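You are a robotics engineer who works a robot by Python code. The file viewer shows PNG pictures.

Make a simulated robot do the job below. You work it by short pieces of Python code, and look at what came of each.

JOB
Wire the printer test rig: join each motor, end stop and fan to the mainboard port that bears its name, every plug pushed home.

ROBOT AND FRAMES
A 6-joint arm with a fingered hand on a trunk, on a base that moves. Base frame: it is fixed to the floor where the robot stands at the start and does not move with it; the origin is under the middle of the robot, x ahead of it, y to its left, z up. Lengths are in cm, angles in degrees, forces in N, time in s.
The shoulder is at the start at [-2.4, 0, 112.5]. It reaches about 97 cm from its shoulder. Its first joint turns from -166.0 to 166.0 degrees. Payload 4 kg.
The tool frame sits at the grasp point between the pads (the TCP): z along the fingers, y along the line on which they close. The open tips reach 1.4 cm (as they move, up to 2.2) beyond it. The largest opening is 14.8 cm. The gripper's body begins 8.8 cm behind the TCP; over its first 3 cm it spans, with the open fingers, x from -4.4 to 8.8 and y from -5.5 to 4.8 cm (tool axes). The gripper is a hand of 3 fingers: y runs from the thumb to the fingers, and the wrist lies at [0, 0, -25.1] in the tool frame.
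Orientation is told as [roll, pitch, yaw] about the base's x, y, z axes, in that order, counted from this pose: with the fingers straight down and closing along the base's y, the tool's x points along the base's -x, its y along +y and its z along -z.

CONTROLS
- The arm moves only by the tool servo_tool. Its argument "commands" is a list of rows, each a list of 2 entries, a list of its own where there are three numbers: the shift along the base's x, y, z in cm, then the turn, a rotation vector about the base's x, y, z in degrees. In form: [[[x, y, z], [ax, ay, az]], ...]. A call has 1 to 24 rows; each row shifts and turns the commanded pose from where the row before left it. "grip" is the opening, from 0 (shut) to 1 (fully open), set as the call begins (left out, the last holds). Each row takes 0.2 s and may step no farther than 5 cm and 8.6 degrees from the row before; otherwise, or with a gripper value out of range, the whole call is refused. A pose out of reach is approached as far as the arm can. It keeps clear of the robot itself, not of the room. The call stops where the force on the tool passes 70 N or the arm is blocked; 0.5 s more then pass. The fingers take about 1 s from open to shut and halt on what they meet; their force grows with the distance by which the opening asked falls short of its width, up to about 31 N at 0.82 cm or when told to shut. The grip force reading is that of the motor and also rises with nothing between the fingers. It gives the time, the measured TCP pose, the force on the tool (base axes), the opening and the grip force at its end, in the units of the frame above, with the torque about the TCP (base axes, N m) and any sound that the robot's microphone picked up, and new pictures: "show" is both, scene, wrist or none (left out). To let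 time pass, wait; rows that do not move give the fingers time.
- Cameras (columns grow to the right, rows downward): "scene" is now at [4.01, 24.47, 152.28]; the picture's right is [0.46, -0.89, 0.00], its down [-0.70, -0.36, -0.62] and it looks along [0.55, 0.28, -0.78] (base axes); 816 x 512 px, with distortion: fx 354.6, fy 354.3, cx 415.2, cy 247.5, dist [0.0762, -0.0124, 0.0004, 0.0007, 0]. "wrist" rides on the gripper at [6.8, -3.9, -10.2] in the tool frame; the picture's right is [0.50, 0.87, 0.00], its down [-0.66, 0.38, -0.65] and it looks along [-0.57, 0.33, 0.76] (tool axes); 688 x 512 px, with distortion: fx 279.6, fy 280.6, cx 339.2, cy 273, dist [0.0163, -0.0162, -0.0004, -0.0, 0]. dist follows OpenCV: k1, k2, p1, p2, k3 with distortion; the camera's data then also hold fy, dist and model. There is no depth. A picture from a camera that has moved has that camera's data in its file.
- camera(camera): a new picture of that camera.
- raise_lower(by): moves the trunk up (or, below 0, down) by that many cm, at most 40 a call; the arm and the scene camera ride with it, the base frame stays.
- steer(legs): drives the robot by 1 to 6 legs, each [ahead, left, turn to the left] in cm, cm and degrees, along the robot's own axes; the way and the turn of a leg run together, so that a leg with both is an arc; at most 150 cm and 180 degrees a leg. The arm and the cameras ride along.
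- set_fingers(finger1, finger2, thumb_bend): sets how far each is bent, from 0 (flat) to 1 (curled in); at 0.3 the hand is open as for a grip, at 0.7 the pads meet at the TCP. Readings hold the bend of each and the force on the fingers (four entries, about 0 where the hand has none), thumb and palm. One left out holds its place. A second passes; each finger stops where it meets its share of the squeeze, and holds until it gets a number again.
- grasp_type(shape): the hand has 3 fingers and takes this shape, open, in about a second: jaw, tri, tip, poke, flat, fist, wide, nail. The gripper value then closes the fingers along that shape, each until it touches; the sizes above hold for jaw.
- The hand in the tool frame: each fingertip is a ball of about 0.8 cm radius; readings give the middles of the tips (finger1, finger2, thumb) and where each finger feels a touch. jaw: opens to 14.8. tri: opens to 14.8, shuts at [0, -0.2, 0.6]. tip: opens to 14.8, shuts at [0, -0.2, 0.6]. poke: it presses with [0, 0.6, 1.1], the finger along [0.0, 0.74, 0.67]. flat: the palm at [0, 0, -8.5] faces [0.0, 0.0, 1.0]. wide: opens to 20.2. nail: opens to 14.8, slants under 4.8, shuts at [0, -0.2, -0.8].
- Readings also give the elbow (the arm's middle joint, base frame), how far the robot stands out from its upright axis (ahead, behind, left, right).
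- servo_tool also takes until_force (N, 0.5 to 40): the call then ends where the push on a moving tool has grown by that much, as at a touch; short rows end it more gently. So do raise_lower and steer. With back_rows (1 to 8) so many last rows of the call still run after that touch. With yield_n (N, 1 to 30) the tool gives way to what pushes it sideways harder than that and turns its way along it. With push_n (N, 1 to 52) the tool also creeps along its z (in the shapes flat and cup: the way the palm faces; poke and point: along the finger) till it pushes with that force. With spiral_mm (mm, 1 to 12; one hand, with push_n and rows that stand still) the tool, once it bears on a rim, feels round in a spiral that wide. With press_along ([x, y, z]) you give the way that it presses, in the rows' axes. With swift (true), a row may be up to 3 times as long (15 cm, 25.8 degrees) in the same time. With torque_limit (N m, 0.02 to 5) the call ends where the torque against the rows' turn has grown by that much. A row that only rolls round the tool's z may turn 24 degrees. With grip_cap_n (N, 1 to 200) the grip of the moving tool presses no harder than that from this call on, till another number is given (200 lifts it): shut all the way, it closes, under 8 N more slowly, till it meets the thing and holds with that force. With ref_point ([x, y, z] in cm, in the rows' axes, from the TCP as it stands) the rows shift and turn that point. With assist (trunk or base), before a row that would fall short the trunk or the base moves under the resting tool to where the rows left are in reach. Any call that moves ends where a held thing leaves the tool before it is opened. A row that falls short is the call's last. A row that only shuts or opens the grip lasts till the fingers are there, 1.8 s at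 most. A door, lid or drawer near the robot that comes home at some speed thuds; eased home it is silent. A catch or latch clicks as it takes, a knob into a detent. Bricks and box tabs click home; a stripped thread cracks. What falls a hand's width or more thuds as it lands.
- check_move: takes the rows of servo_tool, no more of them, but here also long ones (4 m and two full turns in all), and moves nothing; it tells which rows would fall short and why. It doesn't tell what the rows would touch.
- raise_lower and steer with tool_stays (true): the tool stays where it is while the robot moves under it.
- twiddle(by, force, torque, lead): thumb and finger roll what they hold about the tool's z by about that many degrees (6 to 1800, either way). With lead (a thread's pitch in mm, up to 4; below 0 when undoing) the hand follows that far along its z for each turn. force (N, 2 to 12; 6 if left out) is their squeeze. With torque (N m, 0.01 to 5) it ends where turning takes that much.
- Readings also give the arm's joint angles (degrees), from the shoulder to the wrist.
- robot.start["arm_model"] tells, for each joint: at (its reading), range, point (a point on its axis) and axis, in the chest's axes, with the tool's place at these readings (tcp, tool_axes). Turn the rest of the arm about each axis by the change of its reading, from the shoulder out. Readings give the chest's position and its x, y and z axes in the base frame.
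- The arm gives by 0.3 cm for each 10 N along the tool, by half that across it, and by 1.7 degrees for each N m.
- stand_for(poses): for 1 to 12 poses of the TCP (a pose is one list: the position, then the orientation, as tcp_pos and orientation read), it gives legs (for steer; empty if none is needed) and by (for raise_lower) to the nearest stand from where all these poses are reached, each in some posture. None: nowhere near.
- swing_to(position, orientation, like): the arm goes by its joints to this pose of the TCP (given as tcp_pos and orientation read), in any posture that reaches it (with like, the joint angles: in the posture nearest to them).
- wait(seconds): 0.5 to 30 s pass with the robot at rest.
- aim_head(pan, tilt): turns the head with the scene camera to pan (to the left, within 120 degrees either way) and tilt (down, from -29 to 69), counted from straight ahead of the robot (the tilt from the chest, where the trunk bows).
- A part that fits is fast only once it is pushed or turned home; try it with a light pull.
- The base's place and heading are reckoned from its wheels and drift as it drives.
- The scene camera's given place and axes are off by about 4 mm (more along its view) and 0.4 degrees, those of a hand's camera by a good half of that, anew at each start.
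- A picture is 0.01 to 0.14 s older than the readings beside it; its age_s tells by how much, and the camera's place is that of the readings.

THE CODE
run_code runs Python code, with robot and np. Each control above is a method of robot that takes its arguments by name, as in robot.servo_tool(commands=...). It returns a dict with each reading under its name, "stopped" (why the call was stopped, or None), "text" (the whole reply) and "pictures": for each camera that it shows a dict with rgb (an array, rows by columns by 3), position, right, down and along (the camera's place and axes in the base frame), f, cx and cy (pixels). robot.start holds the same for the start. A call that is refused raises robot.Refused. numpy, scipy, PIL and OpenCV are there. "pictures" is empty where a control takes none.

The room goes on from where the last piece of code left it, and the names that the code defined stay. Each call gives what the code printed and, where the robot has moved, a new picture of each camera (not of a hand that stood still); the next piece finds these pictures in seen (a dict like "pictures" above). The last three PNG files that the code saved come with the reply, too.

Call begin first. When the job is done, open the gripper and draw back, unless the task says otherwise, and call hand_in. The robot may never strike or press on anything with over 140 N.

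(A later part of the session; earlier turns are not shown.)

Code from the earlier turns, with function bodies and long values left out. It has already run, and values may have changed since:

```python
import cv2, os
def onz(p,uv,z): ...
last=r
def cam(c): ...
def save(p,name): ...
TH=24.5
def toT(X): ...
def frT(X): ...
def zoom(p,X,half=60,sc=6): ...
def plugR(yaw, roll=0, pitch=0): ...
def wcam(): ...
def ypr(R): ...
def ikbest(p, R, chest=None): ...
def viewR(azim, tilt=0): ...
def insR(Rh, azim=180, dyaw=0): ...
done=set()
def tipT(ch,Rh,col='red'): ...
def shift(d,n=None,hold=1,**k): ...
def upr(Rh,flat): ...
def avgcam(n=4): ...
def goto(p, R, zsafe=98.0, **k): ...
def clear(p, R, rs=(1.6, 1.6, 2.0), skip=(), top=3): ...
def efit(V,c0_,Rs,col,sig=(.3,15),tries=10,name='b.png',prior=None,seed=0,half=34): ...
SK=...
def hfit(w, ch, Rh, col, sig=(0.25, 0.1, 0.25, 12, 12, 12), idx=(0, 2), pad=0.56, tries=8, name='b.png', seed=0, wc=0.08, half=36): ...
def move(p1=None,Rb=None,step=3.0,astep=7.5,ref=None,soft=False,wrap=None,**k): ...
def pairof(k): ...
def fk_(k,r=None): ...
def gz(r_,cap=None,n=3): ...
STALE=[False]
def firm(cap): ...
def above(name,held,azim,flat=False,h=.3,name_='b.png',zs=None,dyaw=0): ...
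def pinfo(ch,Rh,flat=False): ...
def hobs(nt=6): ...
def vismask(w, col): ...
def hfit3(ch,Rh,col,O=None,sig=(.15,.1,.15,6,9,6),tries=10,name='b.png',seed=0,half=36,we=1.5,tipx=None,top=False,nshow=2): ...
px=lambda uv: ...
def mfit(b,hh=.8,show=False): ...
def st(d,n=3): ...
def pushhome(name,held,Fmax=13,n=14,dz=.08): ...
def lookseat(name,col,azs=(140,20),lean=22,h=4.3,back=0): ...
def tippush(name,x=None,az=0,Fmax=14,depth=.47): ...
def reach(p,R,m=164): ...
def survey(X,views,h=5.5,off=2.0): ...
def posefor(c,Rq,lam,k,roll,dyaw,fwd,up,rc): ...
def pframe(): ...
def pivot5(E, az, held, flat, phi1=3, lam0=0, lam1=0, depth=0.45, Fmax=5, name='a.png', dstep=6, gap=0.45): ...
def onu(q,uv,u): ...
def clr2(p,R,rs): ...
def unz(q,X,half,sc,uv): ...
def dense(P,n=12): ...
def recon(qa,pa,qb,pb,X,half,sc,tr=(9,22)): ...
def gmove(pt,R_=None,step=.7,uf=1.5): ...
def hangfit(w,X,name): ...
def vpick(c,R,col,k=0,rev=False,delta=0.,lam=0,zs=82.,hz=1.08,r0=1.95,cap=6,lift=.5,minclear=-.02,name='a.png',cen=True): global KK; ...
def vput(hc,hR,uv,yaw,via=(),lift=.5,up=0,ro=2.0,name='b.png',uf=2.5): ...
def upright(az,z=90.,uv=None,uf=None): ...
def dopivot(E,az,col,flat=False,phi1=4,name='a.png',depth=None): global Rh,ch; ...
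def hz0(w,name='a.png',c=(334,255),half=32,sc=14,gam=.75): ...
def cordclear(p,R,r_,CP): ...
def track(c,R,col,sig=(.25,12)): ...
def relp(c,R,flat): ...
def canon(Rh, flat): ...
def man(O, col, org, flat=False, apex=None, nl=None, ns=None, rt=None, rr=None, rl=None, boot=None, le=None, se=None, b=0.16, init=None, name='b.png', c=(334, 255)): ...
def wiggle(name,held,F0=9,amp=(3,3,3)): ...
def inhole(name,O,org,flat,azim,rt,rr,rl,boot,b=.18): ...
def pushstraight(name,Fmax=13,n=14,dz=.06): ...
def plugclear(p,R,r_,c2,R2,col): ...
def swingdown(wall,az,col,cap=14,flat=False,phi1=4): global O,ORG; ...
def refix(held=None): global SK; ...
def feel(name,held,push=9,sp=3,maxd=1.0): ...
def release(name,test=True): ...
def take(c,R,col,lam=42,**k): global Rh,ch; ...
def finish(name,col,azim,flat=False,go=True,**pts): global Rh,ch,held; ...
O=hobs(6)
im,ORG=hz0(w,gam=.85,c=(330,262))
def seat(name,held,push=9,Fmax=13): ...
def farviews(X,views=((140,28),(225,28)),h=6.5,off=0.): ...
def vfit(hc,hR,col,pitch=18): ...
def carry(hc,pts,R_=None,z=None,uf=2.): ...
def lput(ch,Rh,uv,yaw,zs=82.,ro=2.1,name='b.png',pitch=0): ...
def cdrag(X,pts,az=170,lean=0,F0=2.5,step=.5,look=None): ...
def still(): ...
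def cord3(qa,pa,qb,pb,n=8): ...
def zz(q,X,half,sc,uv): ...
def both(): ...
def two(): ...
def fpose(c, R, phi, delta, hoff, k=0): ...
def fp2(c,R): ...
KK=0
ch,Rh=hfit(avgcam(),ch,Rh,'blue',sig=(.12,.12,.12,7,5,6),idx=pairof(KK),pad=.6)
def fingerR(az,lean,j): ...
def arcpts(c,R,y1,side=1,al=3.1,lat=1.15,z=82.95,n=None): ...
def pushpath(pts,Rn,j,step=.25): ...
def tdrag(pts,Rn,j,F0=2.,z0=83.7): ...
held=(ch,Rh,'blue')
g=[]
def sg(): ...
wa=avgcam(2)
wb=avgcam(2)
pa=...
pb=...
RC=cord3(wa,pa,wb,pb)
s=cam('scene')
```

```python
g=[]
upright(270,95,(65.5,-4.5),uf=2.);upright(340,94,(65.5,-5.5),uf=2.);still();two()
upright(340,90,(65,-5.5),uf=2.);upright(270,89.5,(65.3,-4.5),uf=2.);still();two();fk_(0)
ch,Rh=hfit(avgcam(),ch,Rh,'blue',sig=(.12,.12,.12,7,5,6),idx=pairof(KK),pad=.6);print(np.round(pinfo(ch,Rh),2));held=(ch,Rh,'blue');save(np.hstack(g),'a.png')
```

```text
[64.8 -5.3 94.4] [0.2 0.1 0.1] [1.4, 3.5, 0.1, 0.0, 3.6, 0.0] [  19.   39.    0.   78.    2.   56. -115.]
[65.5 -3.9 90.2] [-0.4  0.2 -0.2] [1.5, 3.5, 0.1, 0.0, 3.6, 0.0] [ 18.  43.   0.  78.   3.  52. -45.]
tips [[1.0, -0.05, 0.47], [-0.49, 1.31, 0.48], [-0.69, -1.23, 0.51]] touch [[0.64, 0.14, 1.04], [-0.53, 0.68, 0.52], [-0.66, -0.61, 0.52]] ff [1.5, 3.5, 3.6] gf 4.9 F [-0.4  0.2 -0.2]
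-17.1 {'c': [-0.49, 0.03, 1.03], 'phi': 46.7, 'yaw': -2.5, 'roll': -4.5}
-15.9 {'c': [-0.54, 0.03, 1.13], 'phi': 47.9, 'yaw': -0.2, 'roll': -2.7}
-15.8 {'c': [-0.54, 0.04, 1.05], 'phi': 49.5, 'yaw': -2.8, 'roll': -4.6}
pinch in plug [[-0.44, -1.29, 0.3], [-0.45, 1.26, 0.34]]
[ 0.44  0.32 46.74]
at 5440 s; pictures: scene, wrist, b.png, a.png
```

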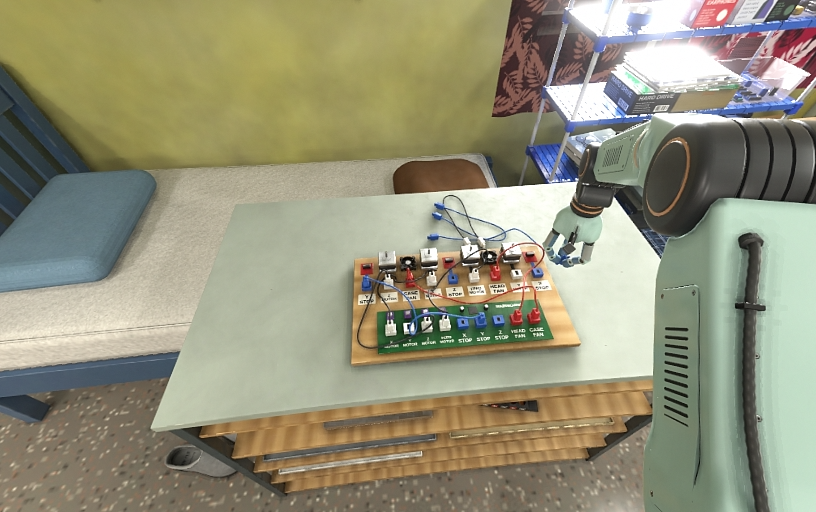

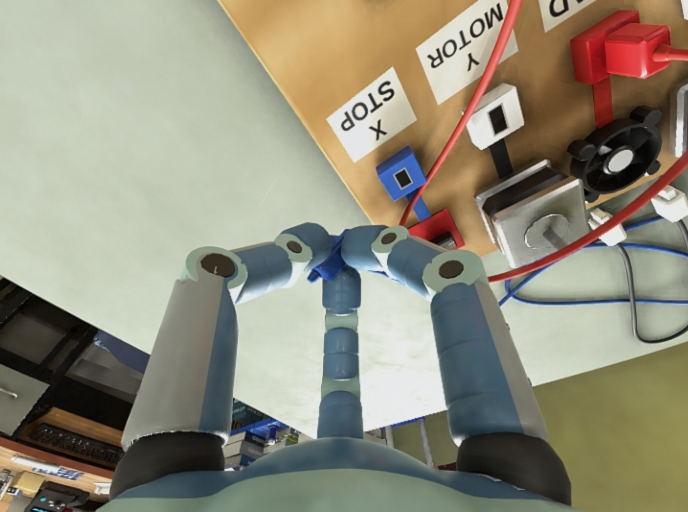

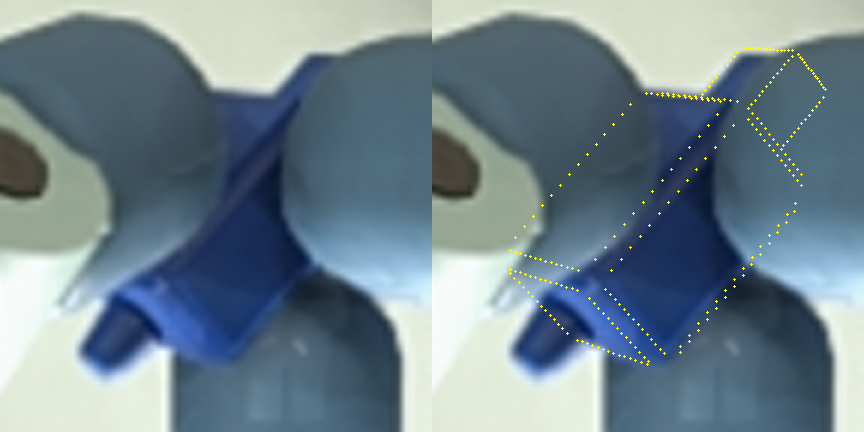

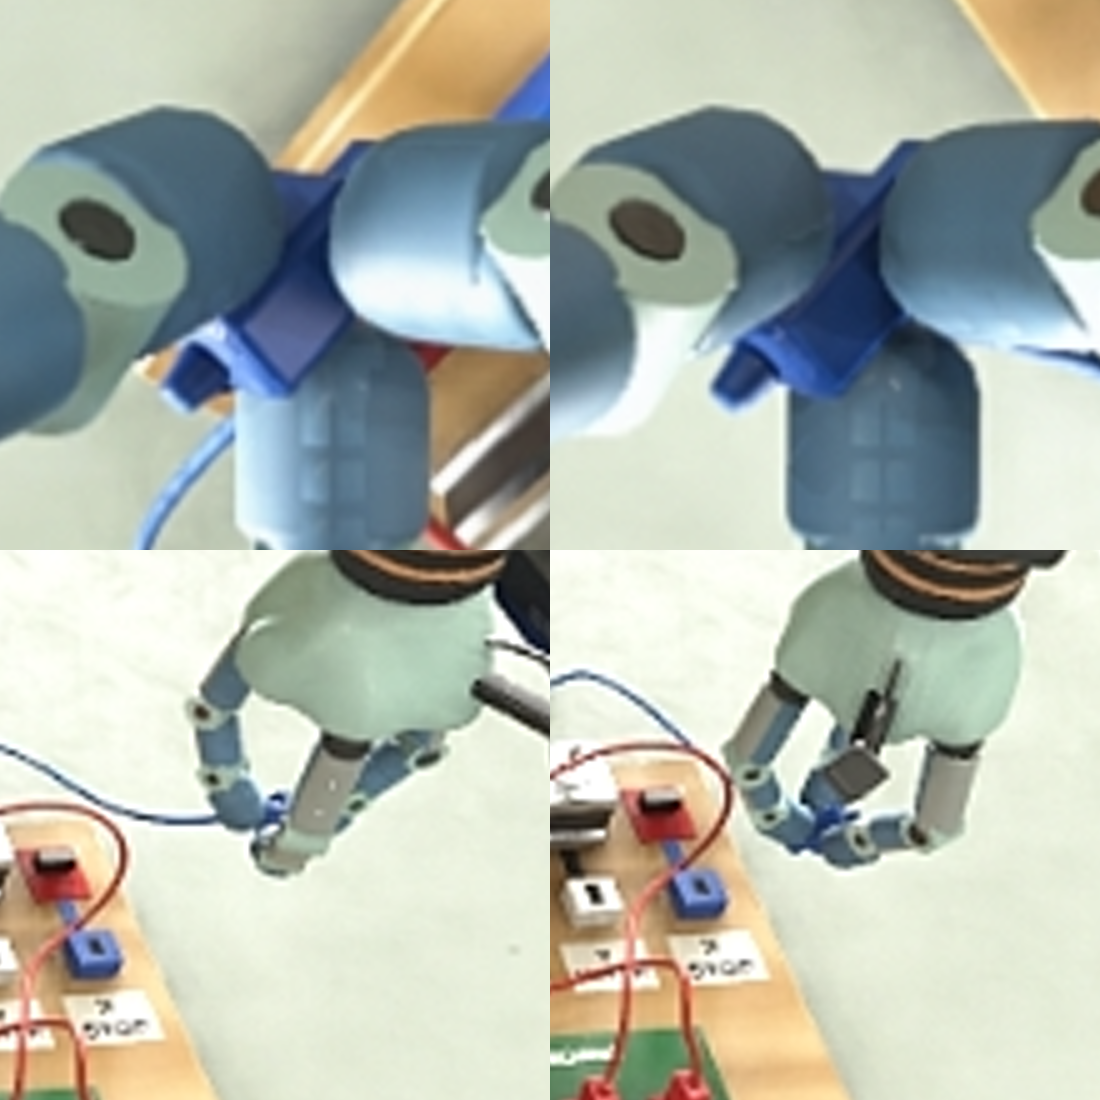

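```python
swingdown('dXS',270,'blue',cap=13)
```

```text
delta,hoff,phi 0.44 0.32 47
wall at 1.76 nominal 1.73 height 1.25 1.13
[(0.7, 0.2, 4.3, 0.7), (1.3, -0.2, 5.4, 1.0), (1.3, 0.6, 6.0, 0.9), (1.3, -0.0, 6.3, 1.1), (1.6, 0.2, 6.4, 0.9), (1.2, -0.4, 6.3, 0.9), (1.5, -0.1, 6.3, 0.9), (1.4, -0.5, 6.3, 0.9)]
tips [[0.54, -0.01, 0.2], [-0.38, 1.19, 0.48], [-0.65, -1.06, 0.46]] touch [[-0.09, 0.22, 0.43], [-0.36, 0.7, 0.58], [-0.5, -0.43, 0.52]] ff [1.3, 6.1, 6.2] gf 7.0 F [-0.4  0.1  0.3]
-19.5 {'c': [-0.8, 0.16, 0.98], 'phi': 11.2, 'yaw': -0.9, 'roll': -10.3}
-19.0 {'c': [-0.76, 0.13, 0.91], 'phi': 11.3, 'yaw': -0.3, 'roll': -11.3}
-16.7 {'c': [-0.75, 0.15, 0.89], 'phi': 9.9, 'yaw': 0.1, 'roll': -7.1}
pinch in plug [[-0.42, -1.09, 0.32], [-0.46, 1.16, 0.47]]
tips [[0.5, 0.04, 0.25], [-0.18, 1.14, 0.42], [-0.67, -1.04, 0.67]] touch [[-0.04, 0.07, 0.4], [-0.3, 0.68, 0.51], [-0.56, -0.52, 0.6]] ff [3.3, 8.0, 8.4] gf 9.5 F [-0.1 -0.2  0.1]
[[-0.06, 0.04, 0.38], [-0.31, 0.66, 0.51], [-0.52, -0.49, 0.59]] [[0.5, 0.04, 0.25], [-0.18, 1.14, 0.42], [-0.67, -1.04, 0.67]] [3.3 8.  8.4]
at 5463 s; pictures: scene, wrist, c.png, b.png, a.png
```

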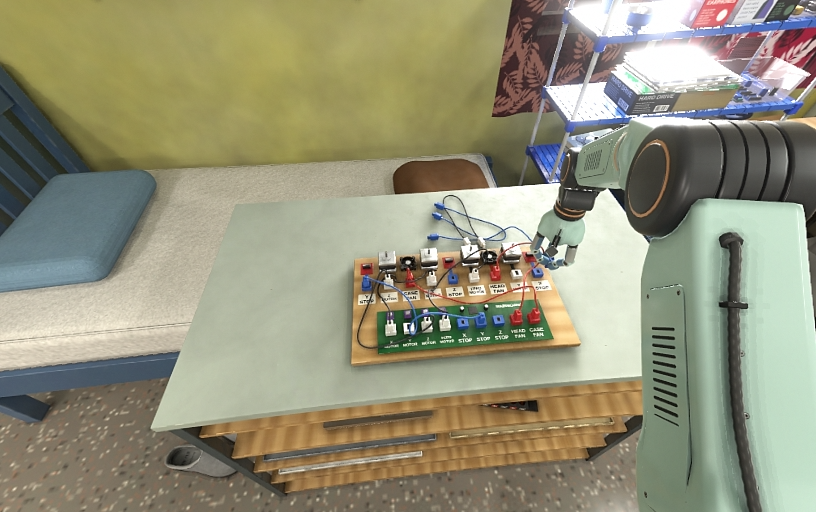

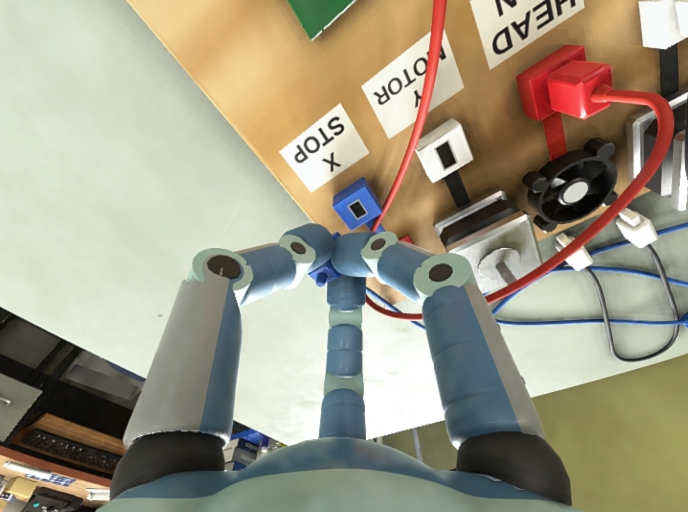

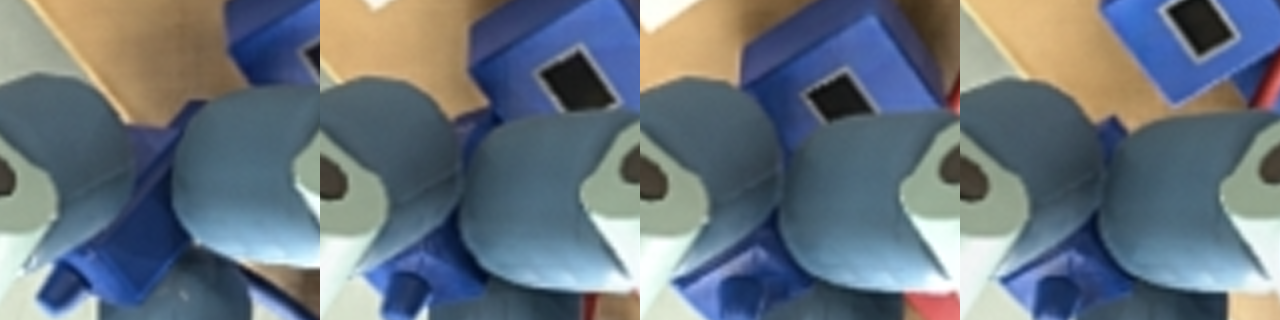

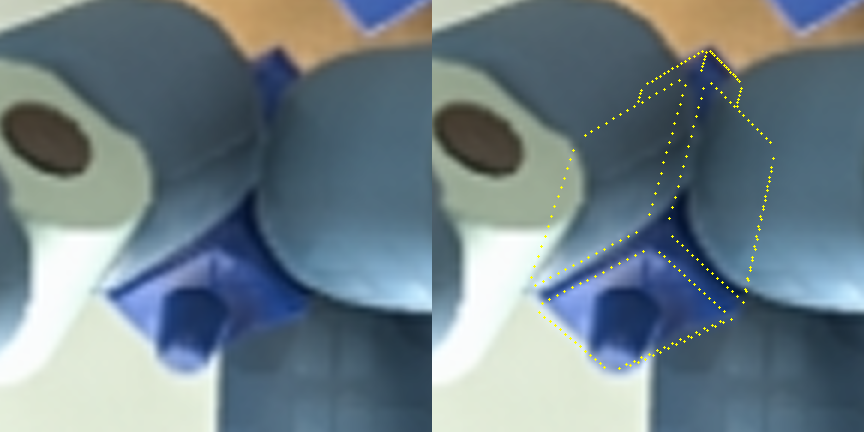

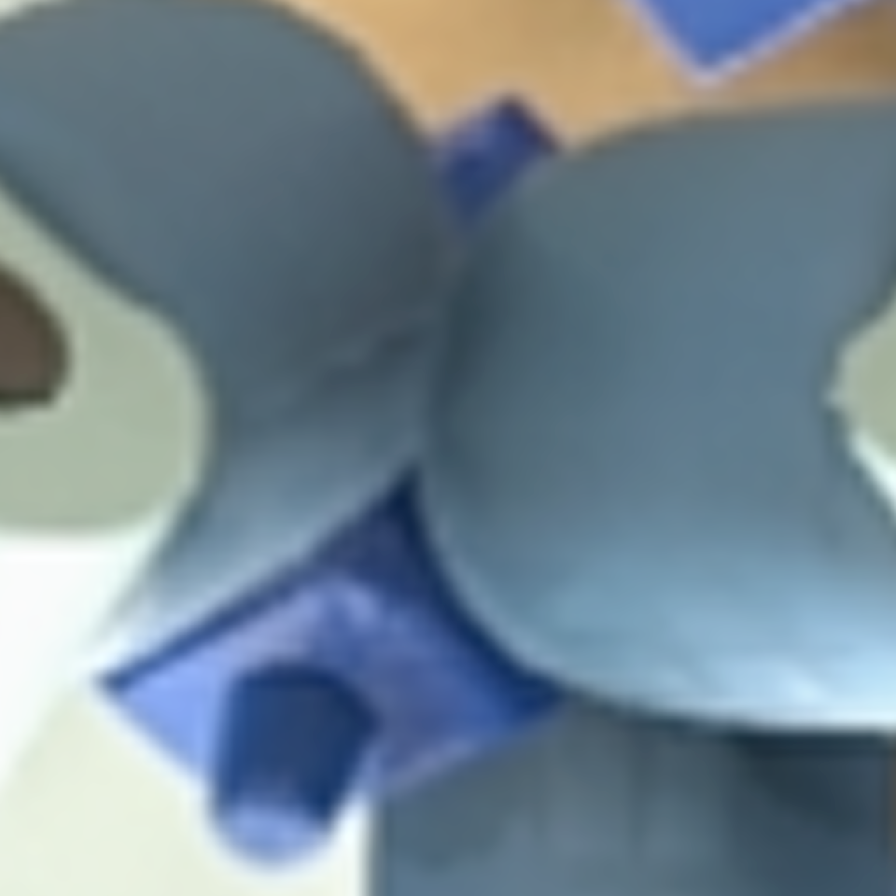

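```python
ch,Rh=man(O,'blue',ORG,False,c=(333,257),name='c.png',apex=(512,94),nl=(442,140),ns=(557,150),rt=(335,600),rr=(495,715),rl=(135,705),boot=(300,722),le=(402,788),se=(180,765));held=(ch,Rh,'blue')
Ri=insR(upr(Rh,False),180);K=tipT(ch,Rh,'blue')
move(frT(SK['dXS']+[-2.5,-2.5,1.5])-Ri@K,Ri,ref=K,step=.6,astep=5,until_force=2.)
for d in ([-2,0,.9],[0,0,.8]): move(frT(SK['dXS']+d)-Ri@K,Ri,step=.6,wrap=0,until_force=2.)
w=above('dXS',held,180);g=[];two();save(g[0],'a.png')
```

```text
9.1 {'c': [-0.78, 0.2, 1.07], 'phi': 14.5, 'yaw': -1.1, 'roll': -15.6} tip [-0.32  0.17  2.86] T [[-0.48, -0.07, 0.88], [-0.43, -0.59, 0.45], [-0.38, 0.57, 0.55]] sd [0.03 0.02 0.05 0.64 0.76 1.94] [-0.4, 0.2, 0.1, -1.5, 1.9, 0.9, -2.1, 1.1, 0.6, -0.1, 0.3, 1.2, -0.5, -0.8, -0.3, -0.7, 1.2, -0.5, -0.1, 0.2, 0.2, 0.3, -0.3]
no board fix
no board fix
tip-hole [-0.05  0.07  0.24] tilt [-0.1  0.1] twist -0.1 F [-0.4  0.3 -0.2]
at 5474 s; pictures: scene, wrist, c.png, b.png, a.png
```

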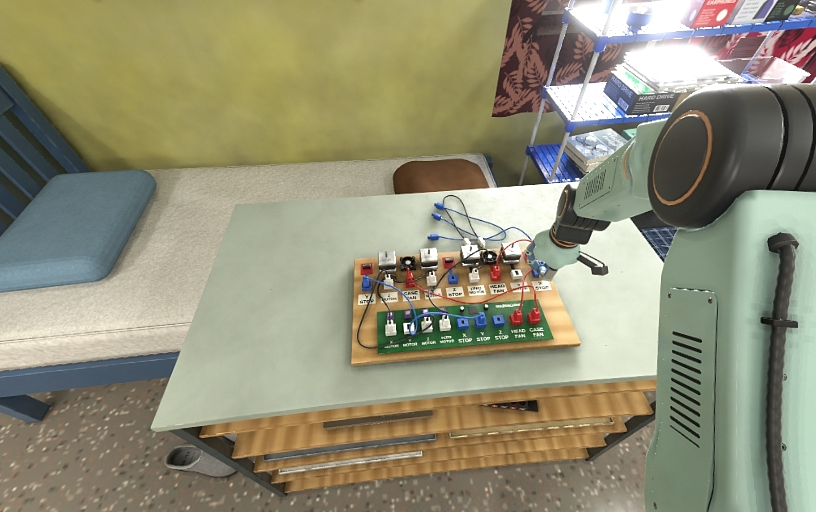

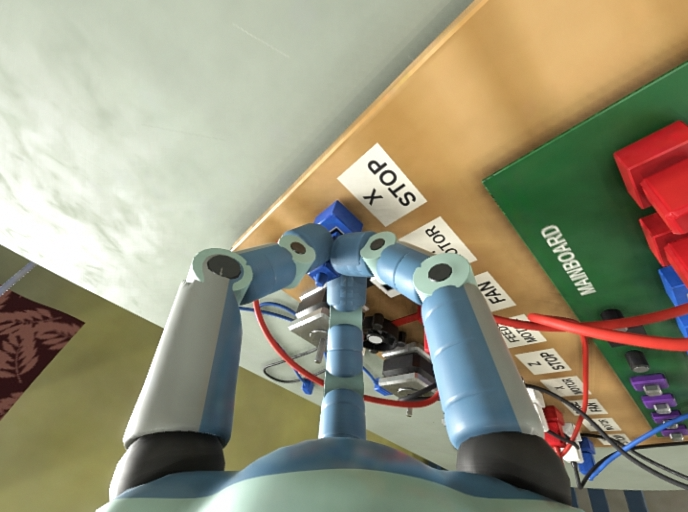

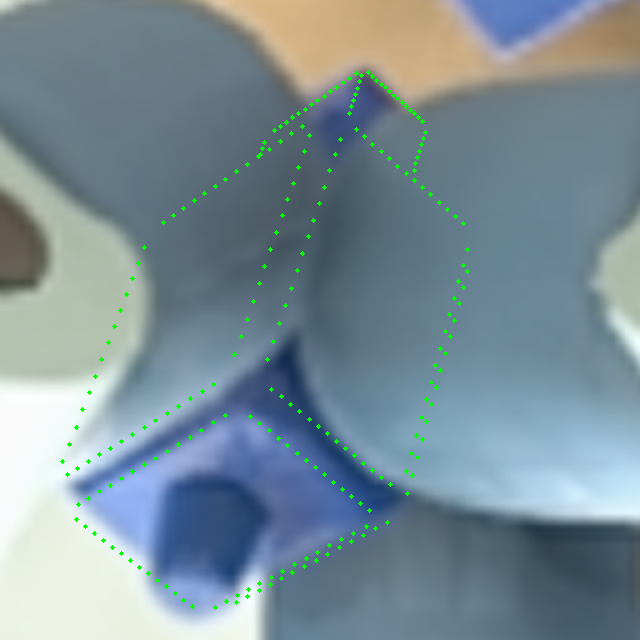

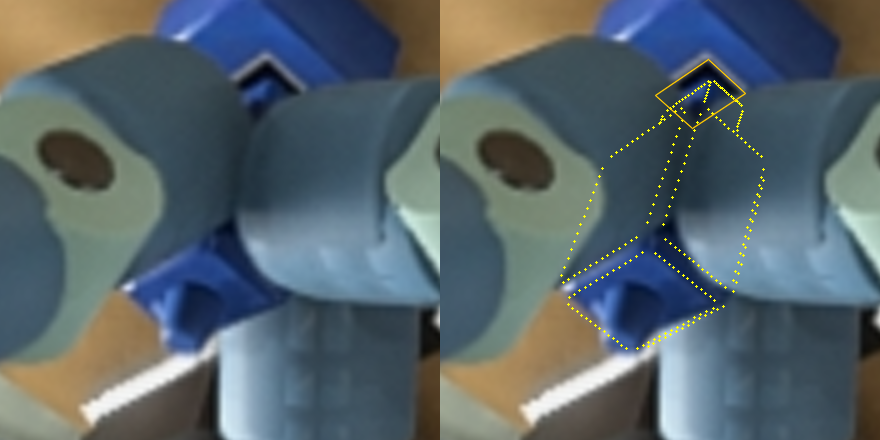

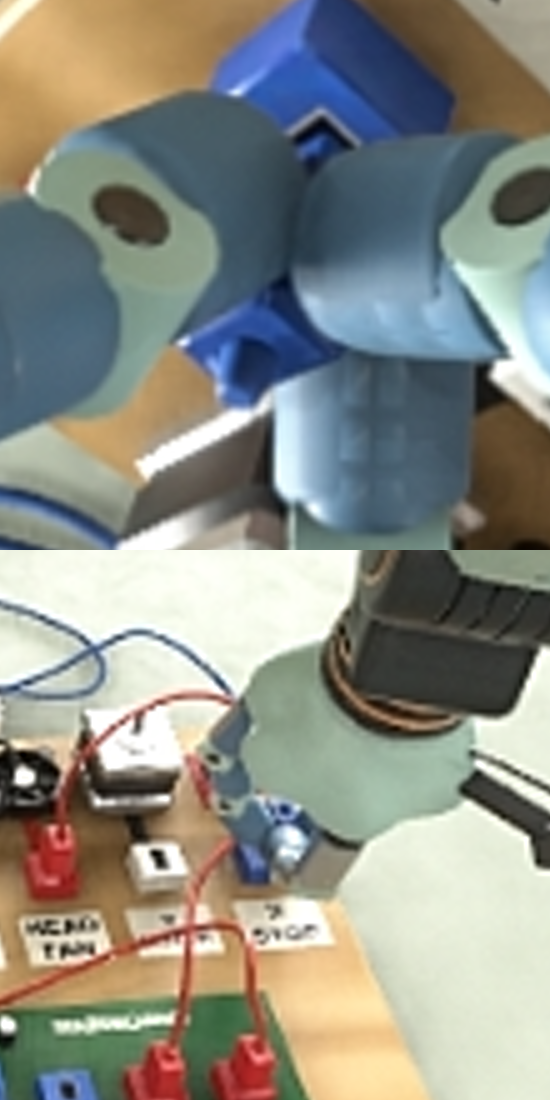

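```python
print(seat('dXS',held))
```

```text
touch [-0.18  0.02  0.01] [-0.3  0.2  2.2]
['stopped in row 4: it sank and bears again, or is held from two sides; the commanded pose is now the measured one']
after [-0.18  0.04 -0.5 ] [0.  0.5 2. ]
tips [[0.33, -0.01, 0.15], [-0.18, 1.14, 0.42], [-0.67, -1.04, 0.67]] touch [[-0.18, 0.06, 0.27], [-0.31, 0.7, 0.47], [-0.5, -0.53, 0.55]] ff [4.6, 11.9, 12.1] gf 8.2 F [0.  0.5 2. ]
recentred [-0.18  0.04 -0.5 ] [ 0.28 -0.07  0.  ] [-3.1  0.1  4. ]
[[-2.5, -2.1, 2.8], [-3.8, -0.3, 7.0], [-4.2, -0.1, 7.8], [-4.0, -0.8, 7.3], [-3.9, -0.4, 9.1], [-4.1, 2.0, 9.4], [-3.9, 0.7, 10.4], [-3.0, 0.7, 9.3], [-3.4, 0.3, 9.0], [-2.7, 0.2, 7.6]] snap True
tips [[0.39, 0.04, 0.17], [-0.18, 1.14, 0.42], [-0.53, -0.99, 0.42]] touch [[-0.18, 0.11, 0.33], [-0.37, 0.62, 0.49], [-0.59, -0.55, 0.49]] ff [5.9, 15.7, 15.7] gf 12.7 F [-2.7  0.2  7.6]
True
at 5493 s; pictures: scene, wrist, a.png
```

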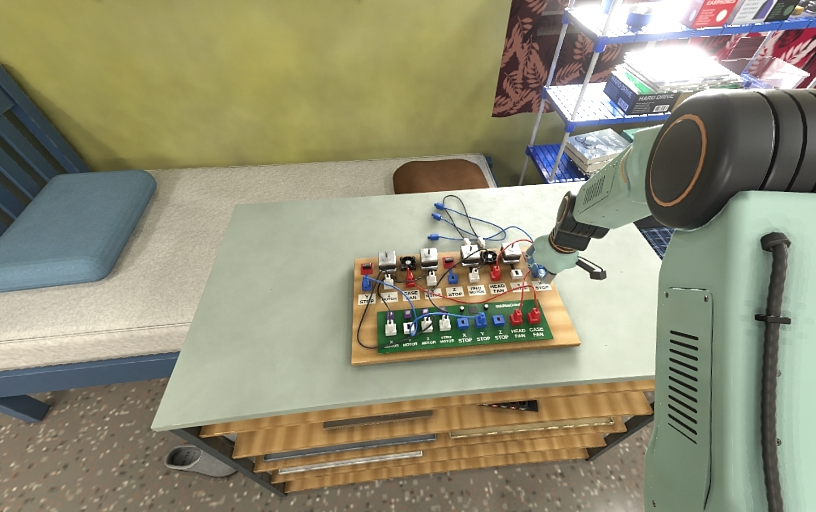

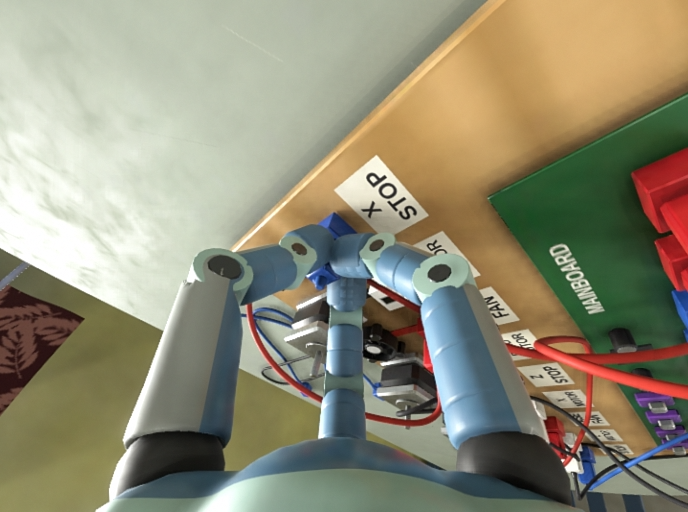

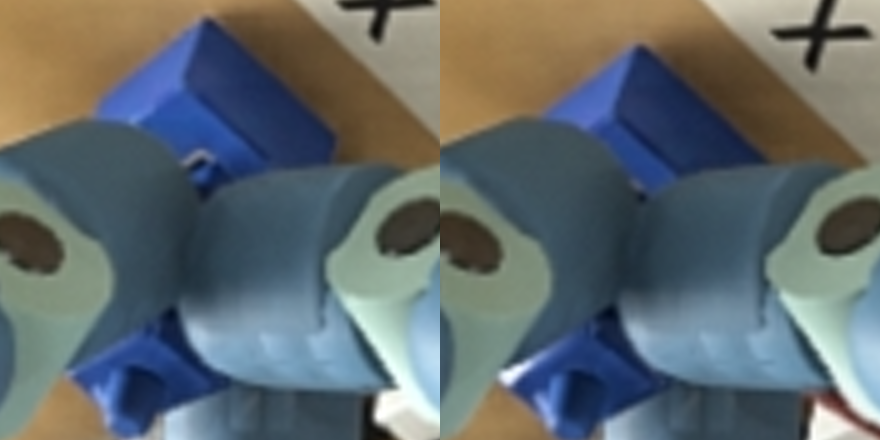

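```python
print(release('dXS'),len(done));r=shift([0,0,7],n=8,hold=2,until_force=1.5);print(r['stopped']);w0=avgcam(2)
move(frT([68,4,103]),viewR(200,10))
V=[]
for az,X in ((180,[84,14,96]),(160,[89,17,91])):
    Rv=viewR(az,32);p_=frT(X)
    if reach(p_,Rv): goto(p_,Rv);V.append(avgcam(3))
    else: print('skip',az,ikbest(p_,Rv))
for q,n in zip(V,('a.png','b.png')): save(cv2.resize(q['rgb'][:300],None,fx=2.3,fy=2.3,interpolation=cv2.INTER_CUBIC),n)
save(w0['rgb'],'c.png')
```

```text
push [-2.   0.1  6.7] []
pull [ 0.9  2.8 -1.8] []
tips [[1.7, -0.01, 0.54], [-0.84, 1.55, 0.45], [-0.91, -1.5, 0.6]] touch [] ff [0.0, 0.2, 0.1] gf 0.2 F [-0.1  0.3  0.1]
up None [0.0, 0.0, 0.1, 0.0, 0.1, 0.1]
True 13
None
at 5514 s; pictures: scene, wrist, a.png, b.png, c.png
```

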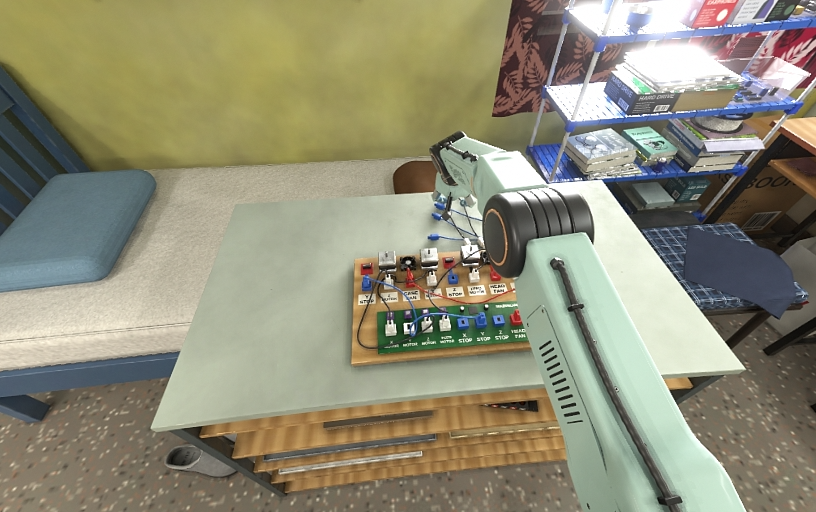

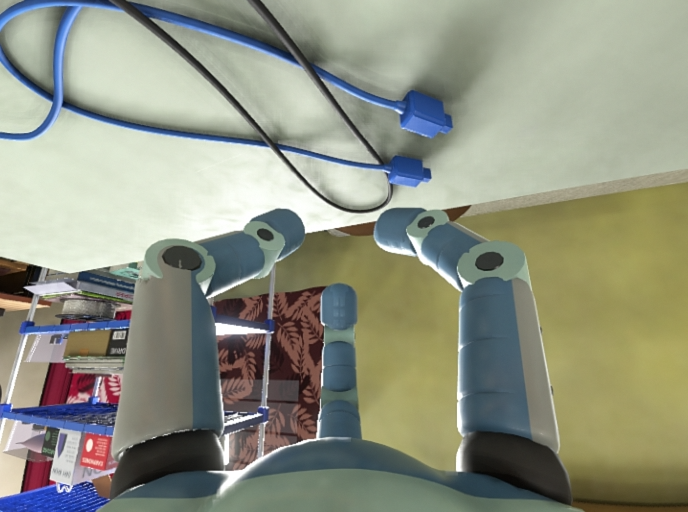

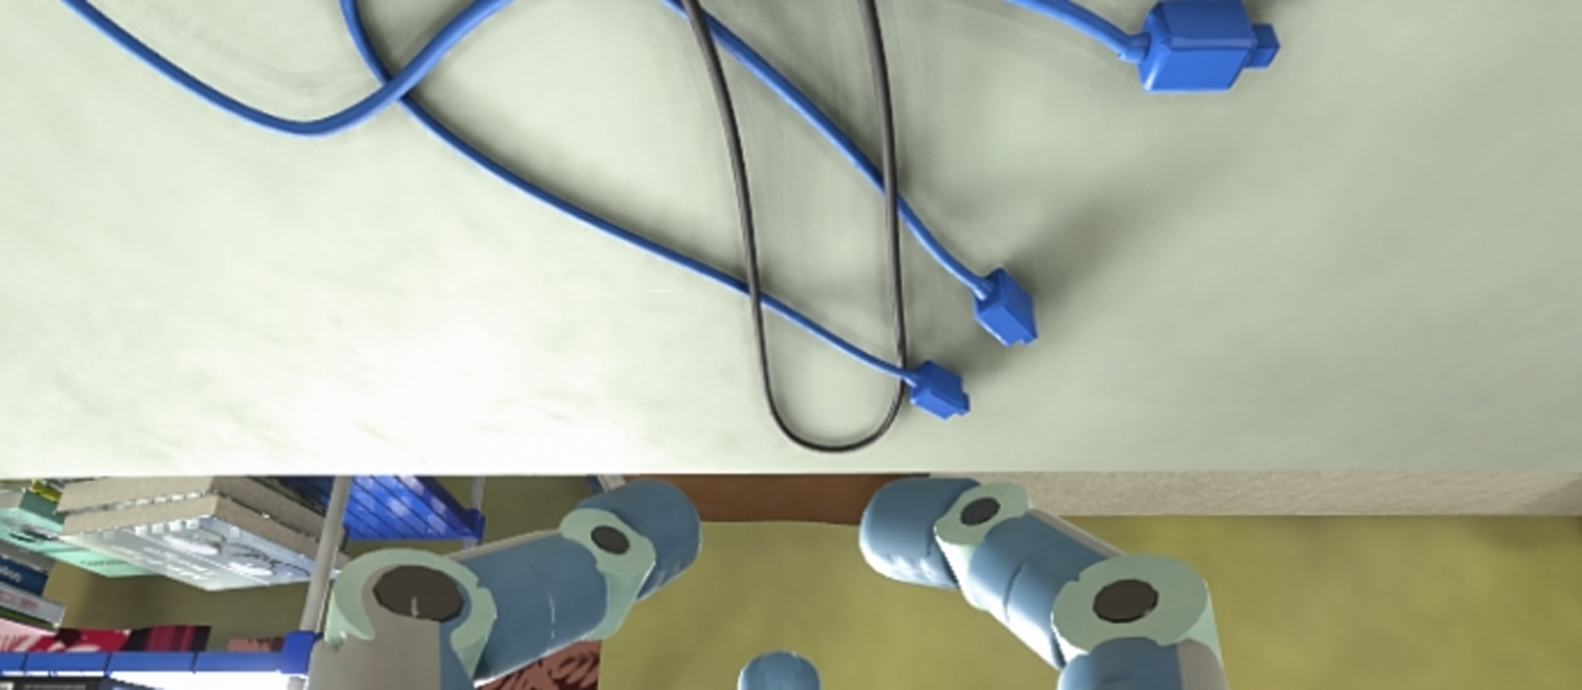

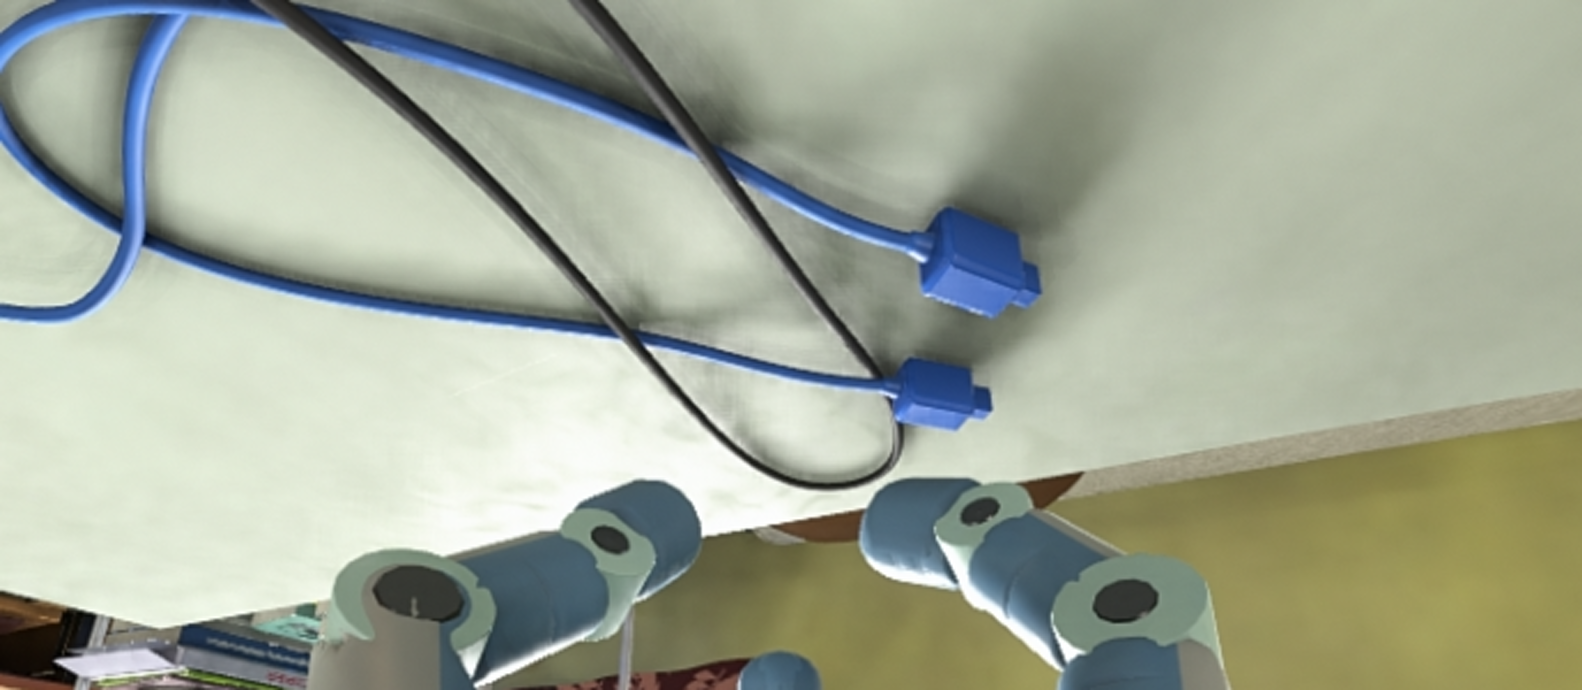

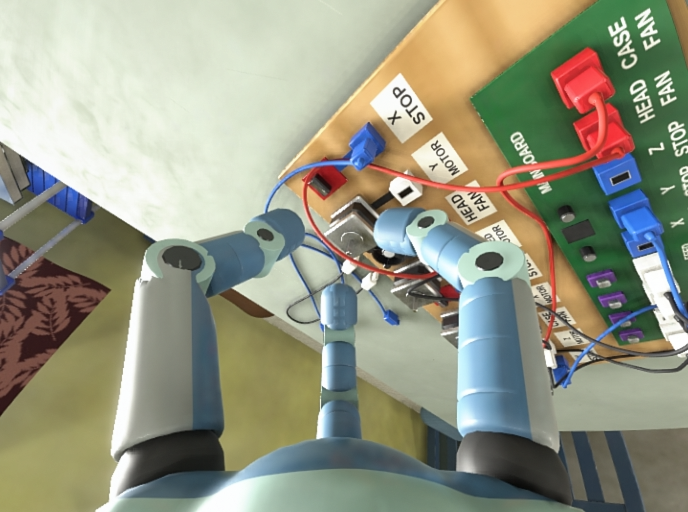

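```python
V2=V+farviews(frT([91,21,82.8]),views=((200,35),),h=7,off=1.)
P3=efit(V2,onz(V[1],[424,114],82.8),[plugR(TH+y) for y in (45,60)],'blue',sig=(.3,10),tries=8,name='b.png',half=24);print(toT(P3[0]).round(2),ypr(P3[1]).round())
P4=efit(V2,onz(V[1],[408,171],82.8),[plugR(TH+y) for y in (50,65)],'blue',sig=(.3,10),tries=8,name='c.png',half=24);print(toT(P4[0]).round(2),ypr(P4[1]).round())
f=lambda L,z:[toT(onz(V[1],np.array(q)/2.3,z)).round(1)[:2].tolist() for q in L]
print('s3',f([(905,242),(850,225),(790,190),(720,155),(540,85),(330,25)],82.4));print('s4',f([(875,386),(810,378),(740,358),(635,337),(400,308),(140,237)],82.4))
print('wl',f([(590,0),(720,160),(820,300),(880,380),(898,440),(820,487)],82.3));print('wr',f([(270,0),(480,180),(630,340),(740,455)],82.4));print('P1',toT(onz(V[0],np.array([1195,40])/2.3,82.8)))
save(cv2.resize(V2[-1]['rgb'][:300],None,fx=2.3,fy=2.3,interpolation=cv2.INTER_CUBIC),'a.png')
```

```text
efit [(-117, [89.48, 21.56, 82.92], [47.0, -1.0, 4.0]), (-116, [89.53, 21.56, 82.85], [47.0, -1.0, 3.0]), (-116, [89.53, 21.56, 82.86], [48.0, -2.0, 2.0])]
[89.48 21.56 82.92] [47. -1.  4.]
efit [(-91, [94.06, 20.24, 82.84], [54.0, 2.0, 4.0]), (-90, [94.17, 20.25, 82.75], [54.0, 1.0, 5.0]), (-90, [94.14, 20.24, 82.77], [53.0, 2.0, 5.0])]
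[94.06 20.24 82.84] [54.  2.  4.]
s3 [[89.1, 20.2], [88.2, 19.2], [87.0, 18.2], [85.8, 17.1], [83.5, 14.6], [81.5, 11.9]]
s4 [[93.8, 18.6], [92.8, 16.8], [91.3, 15.2], [89.6, 12.8], [86.6, 7.7], [83.0, 3.9]]
wl [[82.8, 16.1], [86.0, 17.0], [90.1, 17.9], [93.7, 18.8], [97.1, 18.7], [99.3, 15.3]]
wr [[80.9, 11.3], [84.6, 12.2], [89.6, 12.6], [95.9, 13.2]]
P1 [81.51 23.41 82.8 ]
at 5516 s; pictures: scene, wrist, b.png, c.png, a.png
```

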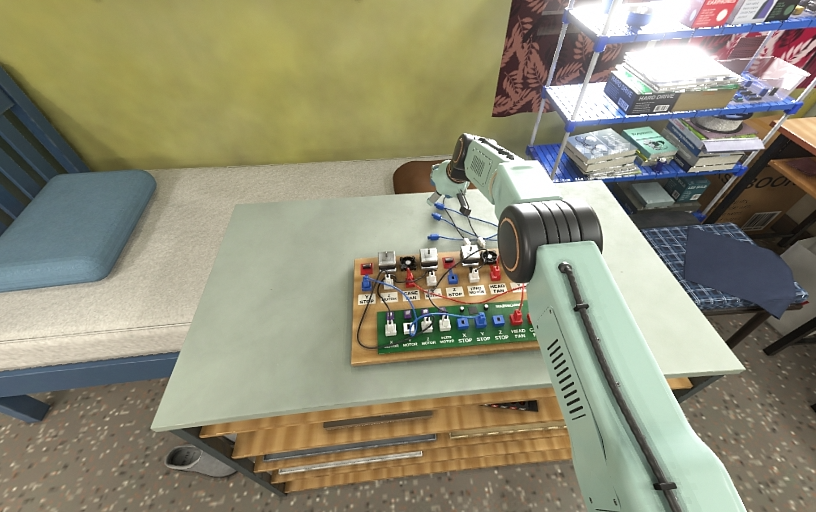

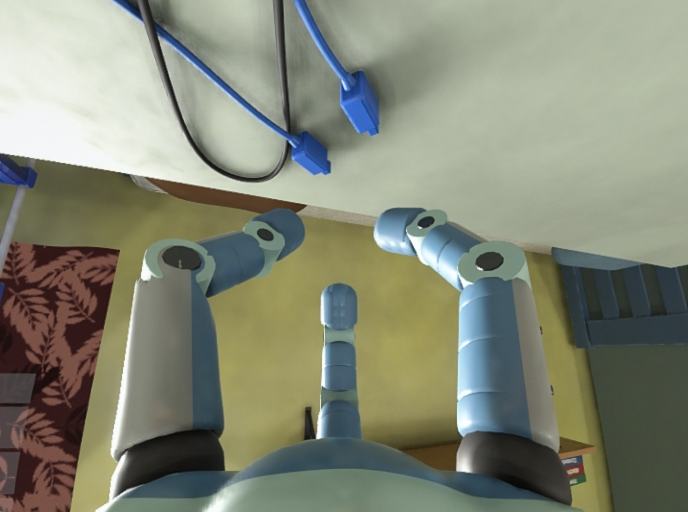

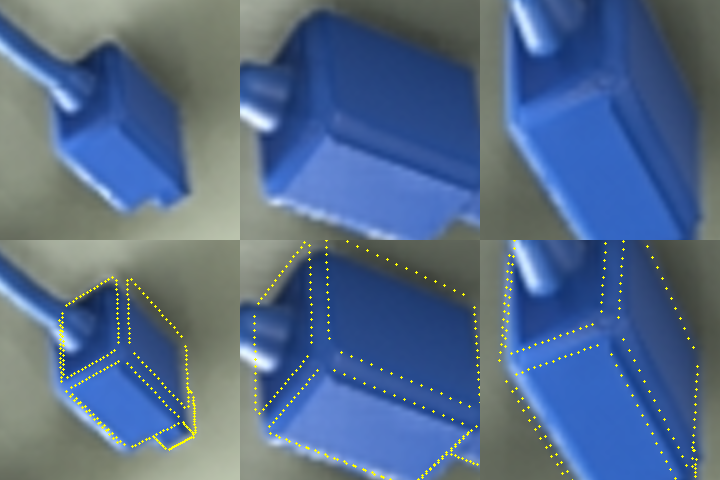

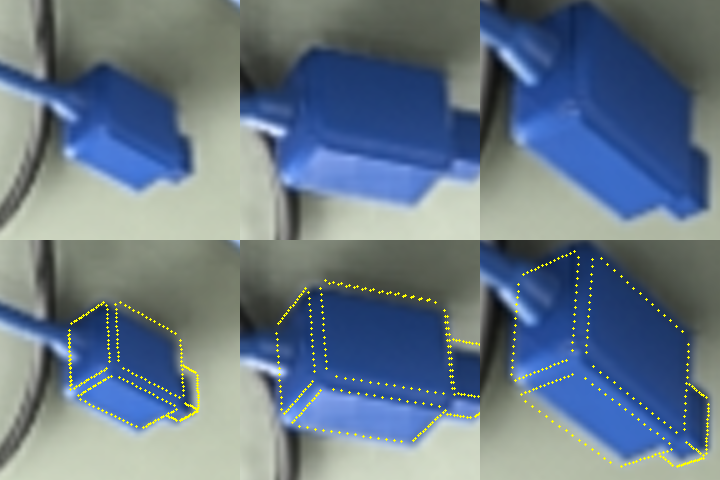

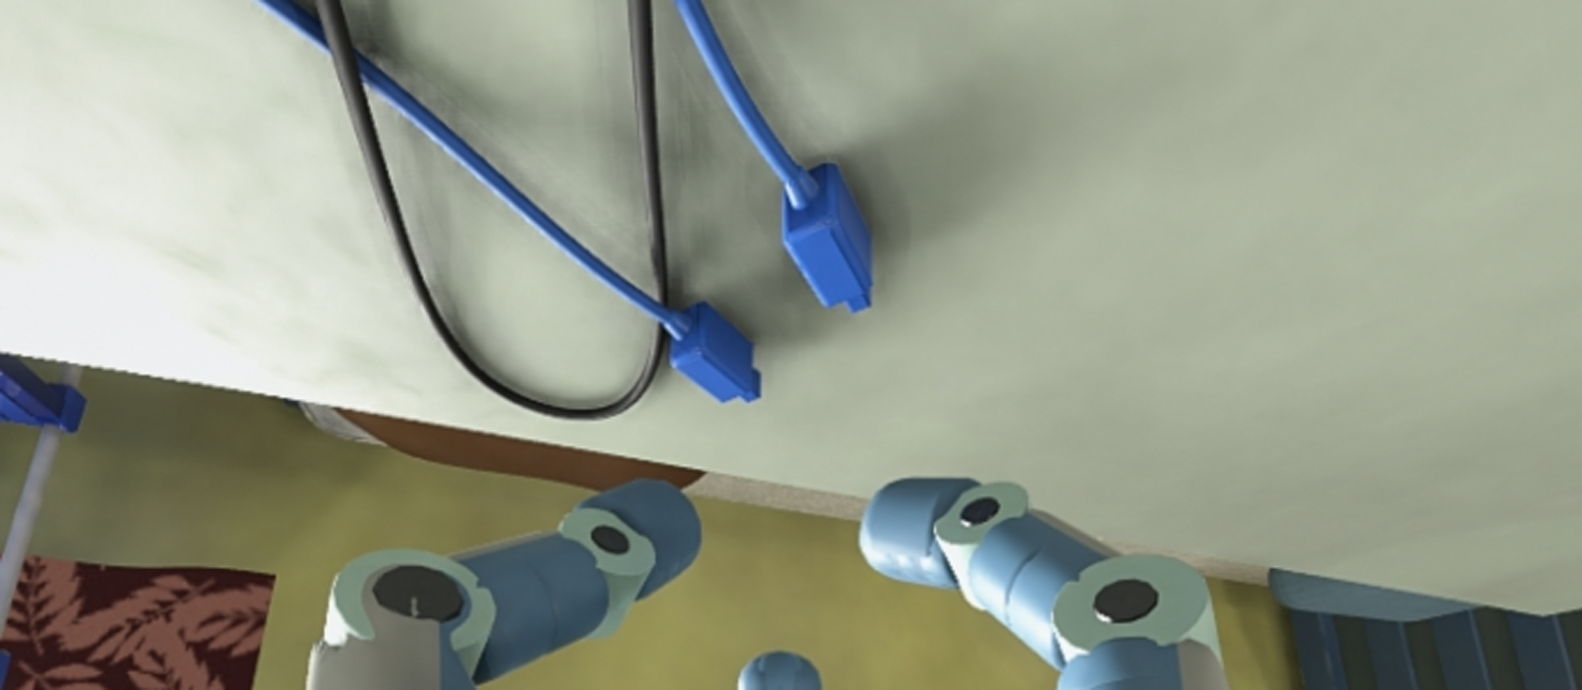

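```python
gz(2.8,200);FT=np.array(last['fingertips']);Ra=fingerR(172,38,2);Rb=fingerR(176,42,2)
print(ikbest(frT([87.6,18.8,83.])-Ra@FT[2],Ra),ikbest(frT([84,19.3,83.])-Ra@FT[2],Ra),ikbest(frT([92.3,16.3,83.])-Rb@FT[2],Rb),ikbest(frT([92.3,16.3,87.])-Rb@FT[2],Rb),clear(frT([84,19.3,82.9])-Ra@FT[2],Ra,(2.8,)*3),clear(frT([89.3,16.3,82.9])-Rb@FT[2],Rb,(2.8,)*3))
g=tdrag([(87.7,18.9),(84.3,19.2)],Ra,2);X2=frT([88,20,82.8]);g=g[1:]
g+=tdrag([(92.4,16.4),(89.4,16.1)],Rb,2)[1:]
save(np.hstack([zoom(q,X2,130,1)[0] for q in g]),'a.png')
V=farviews(frT([91,20,82.8]),views=((155,33),(200,35)),h=7,off=1.);save(cv2.resize(V[0]['rgb'][:300],None,fx=2.3,fy=2.3,interpolation=cv2.INTER_CUBIC),'b.png')
```

```text
(array([ -6.,  63.,   0.,  54., -27.,  20.,  36.]), True) (array([ -6.,  57.,   0.,  68., -42.,  14.,  52.]), True) (array([ -3.,  71.,   0.,  39., -13.,  22.,  17.]), True) (array([ -3.,  66.,   0.,  41., -12.,  23.,  16.]), True) [(-0.02, 'table', 'th0'), (2.82, 'dXMmotor', 'cam'), (3.15, 'board', 'th7')] [(-0.02, 'table', 'th0'), (6.01, 'dXMmotor', 'cam'), (6.66, 'board', 'cam')]
pressed [87.7  18.98 82.98] [-0.8 -0.2  2. ]
[[0.6, -0.3, 1.0], [1.3, -0.6, 2.4], [1.8, -0.9, 3.3]]
pressed [92.28 16.55 82.88] [0.1 1.  2.4]
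[[1.9, 1.3, 3.7], [2.1, 0.0, 4.4], [2.1, 0.1, 3.5]]
skip view 155
at 5557 s; pictures: scene, wrist, a.png, b.png
```

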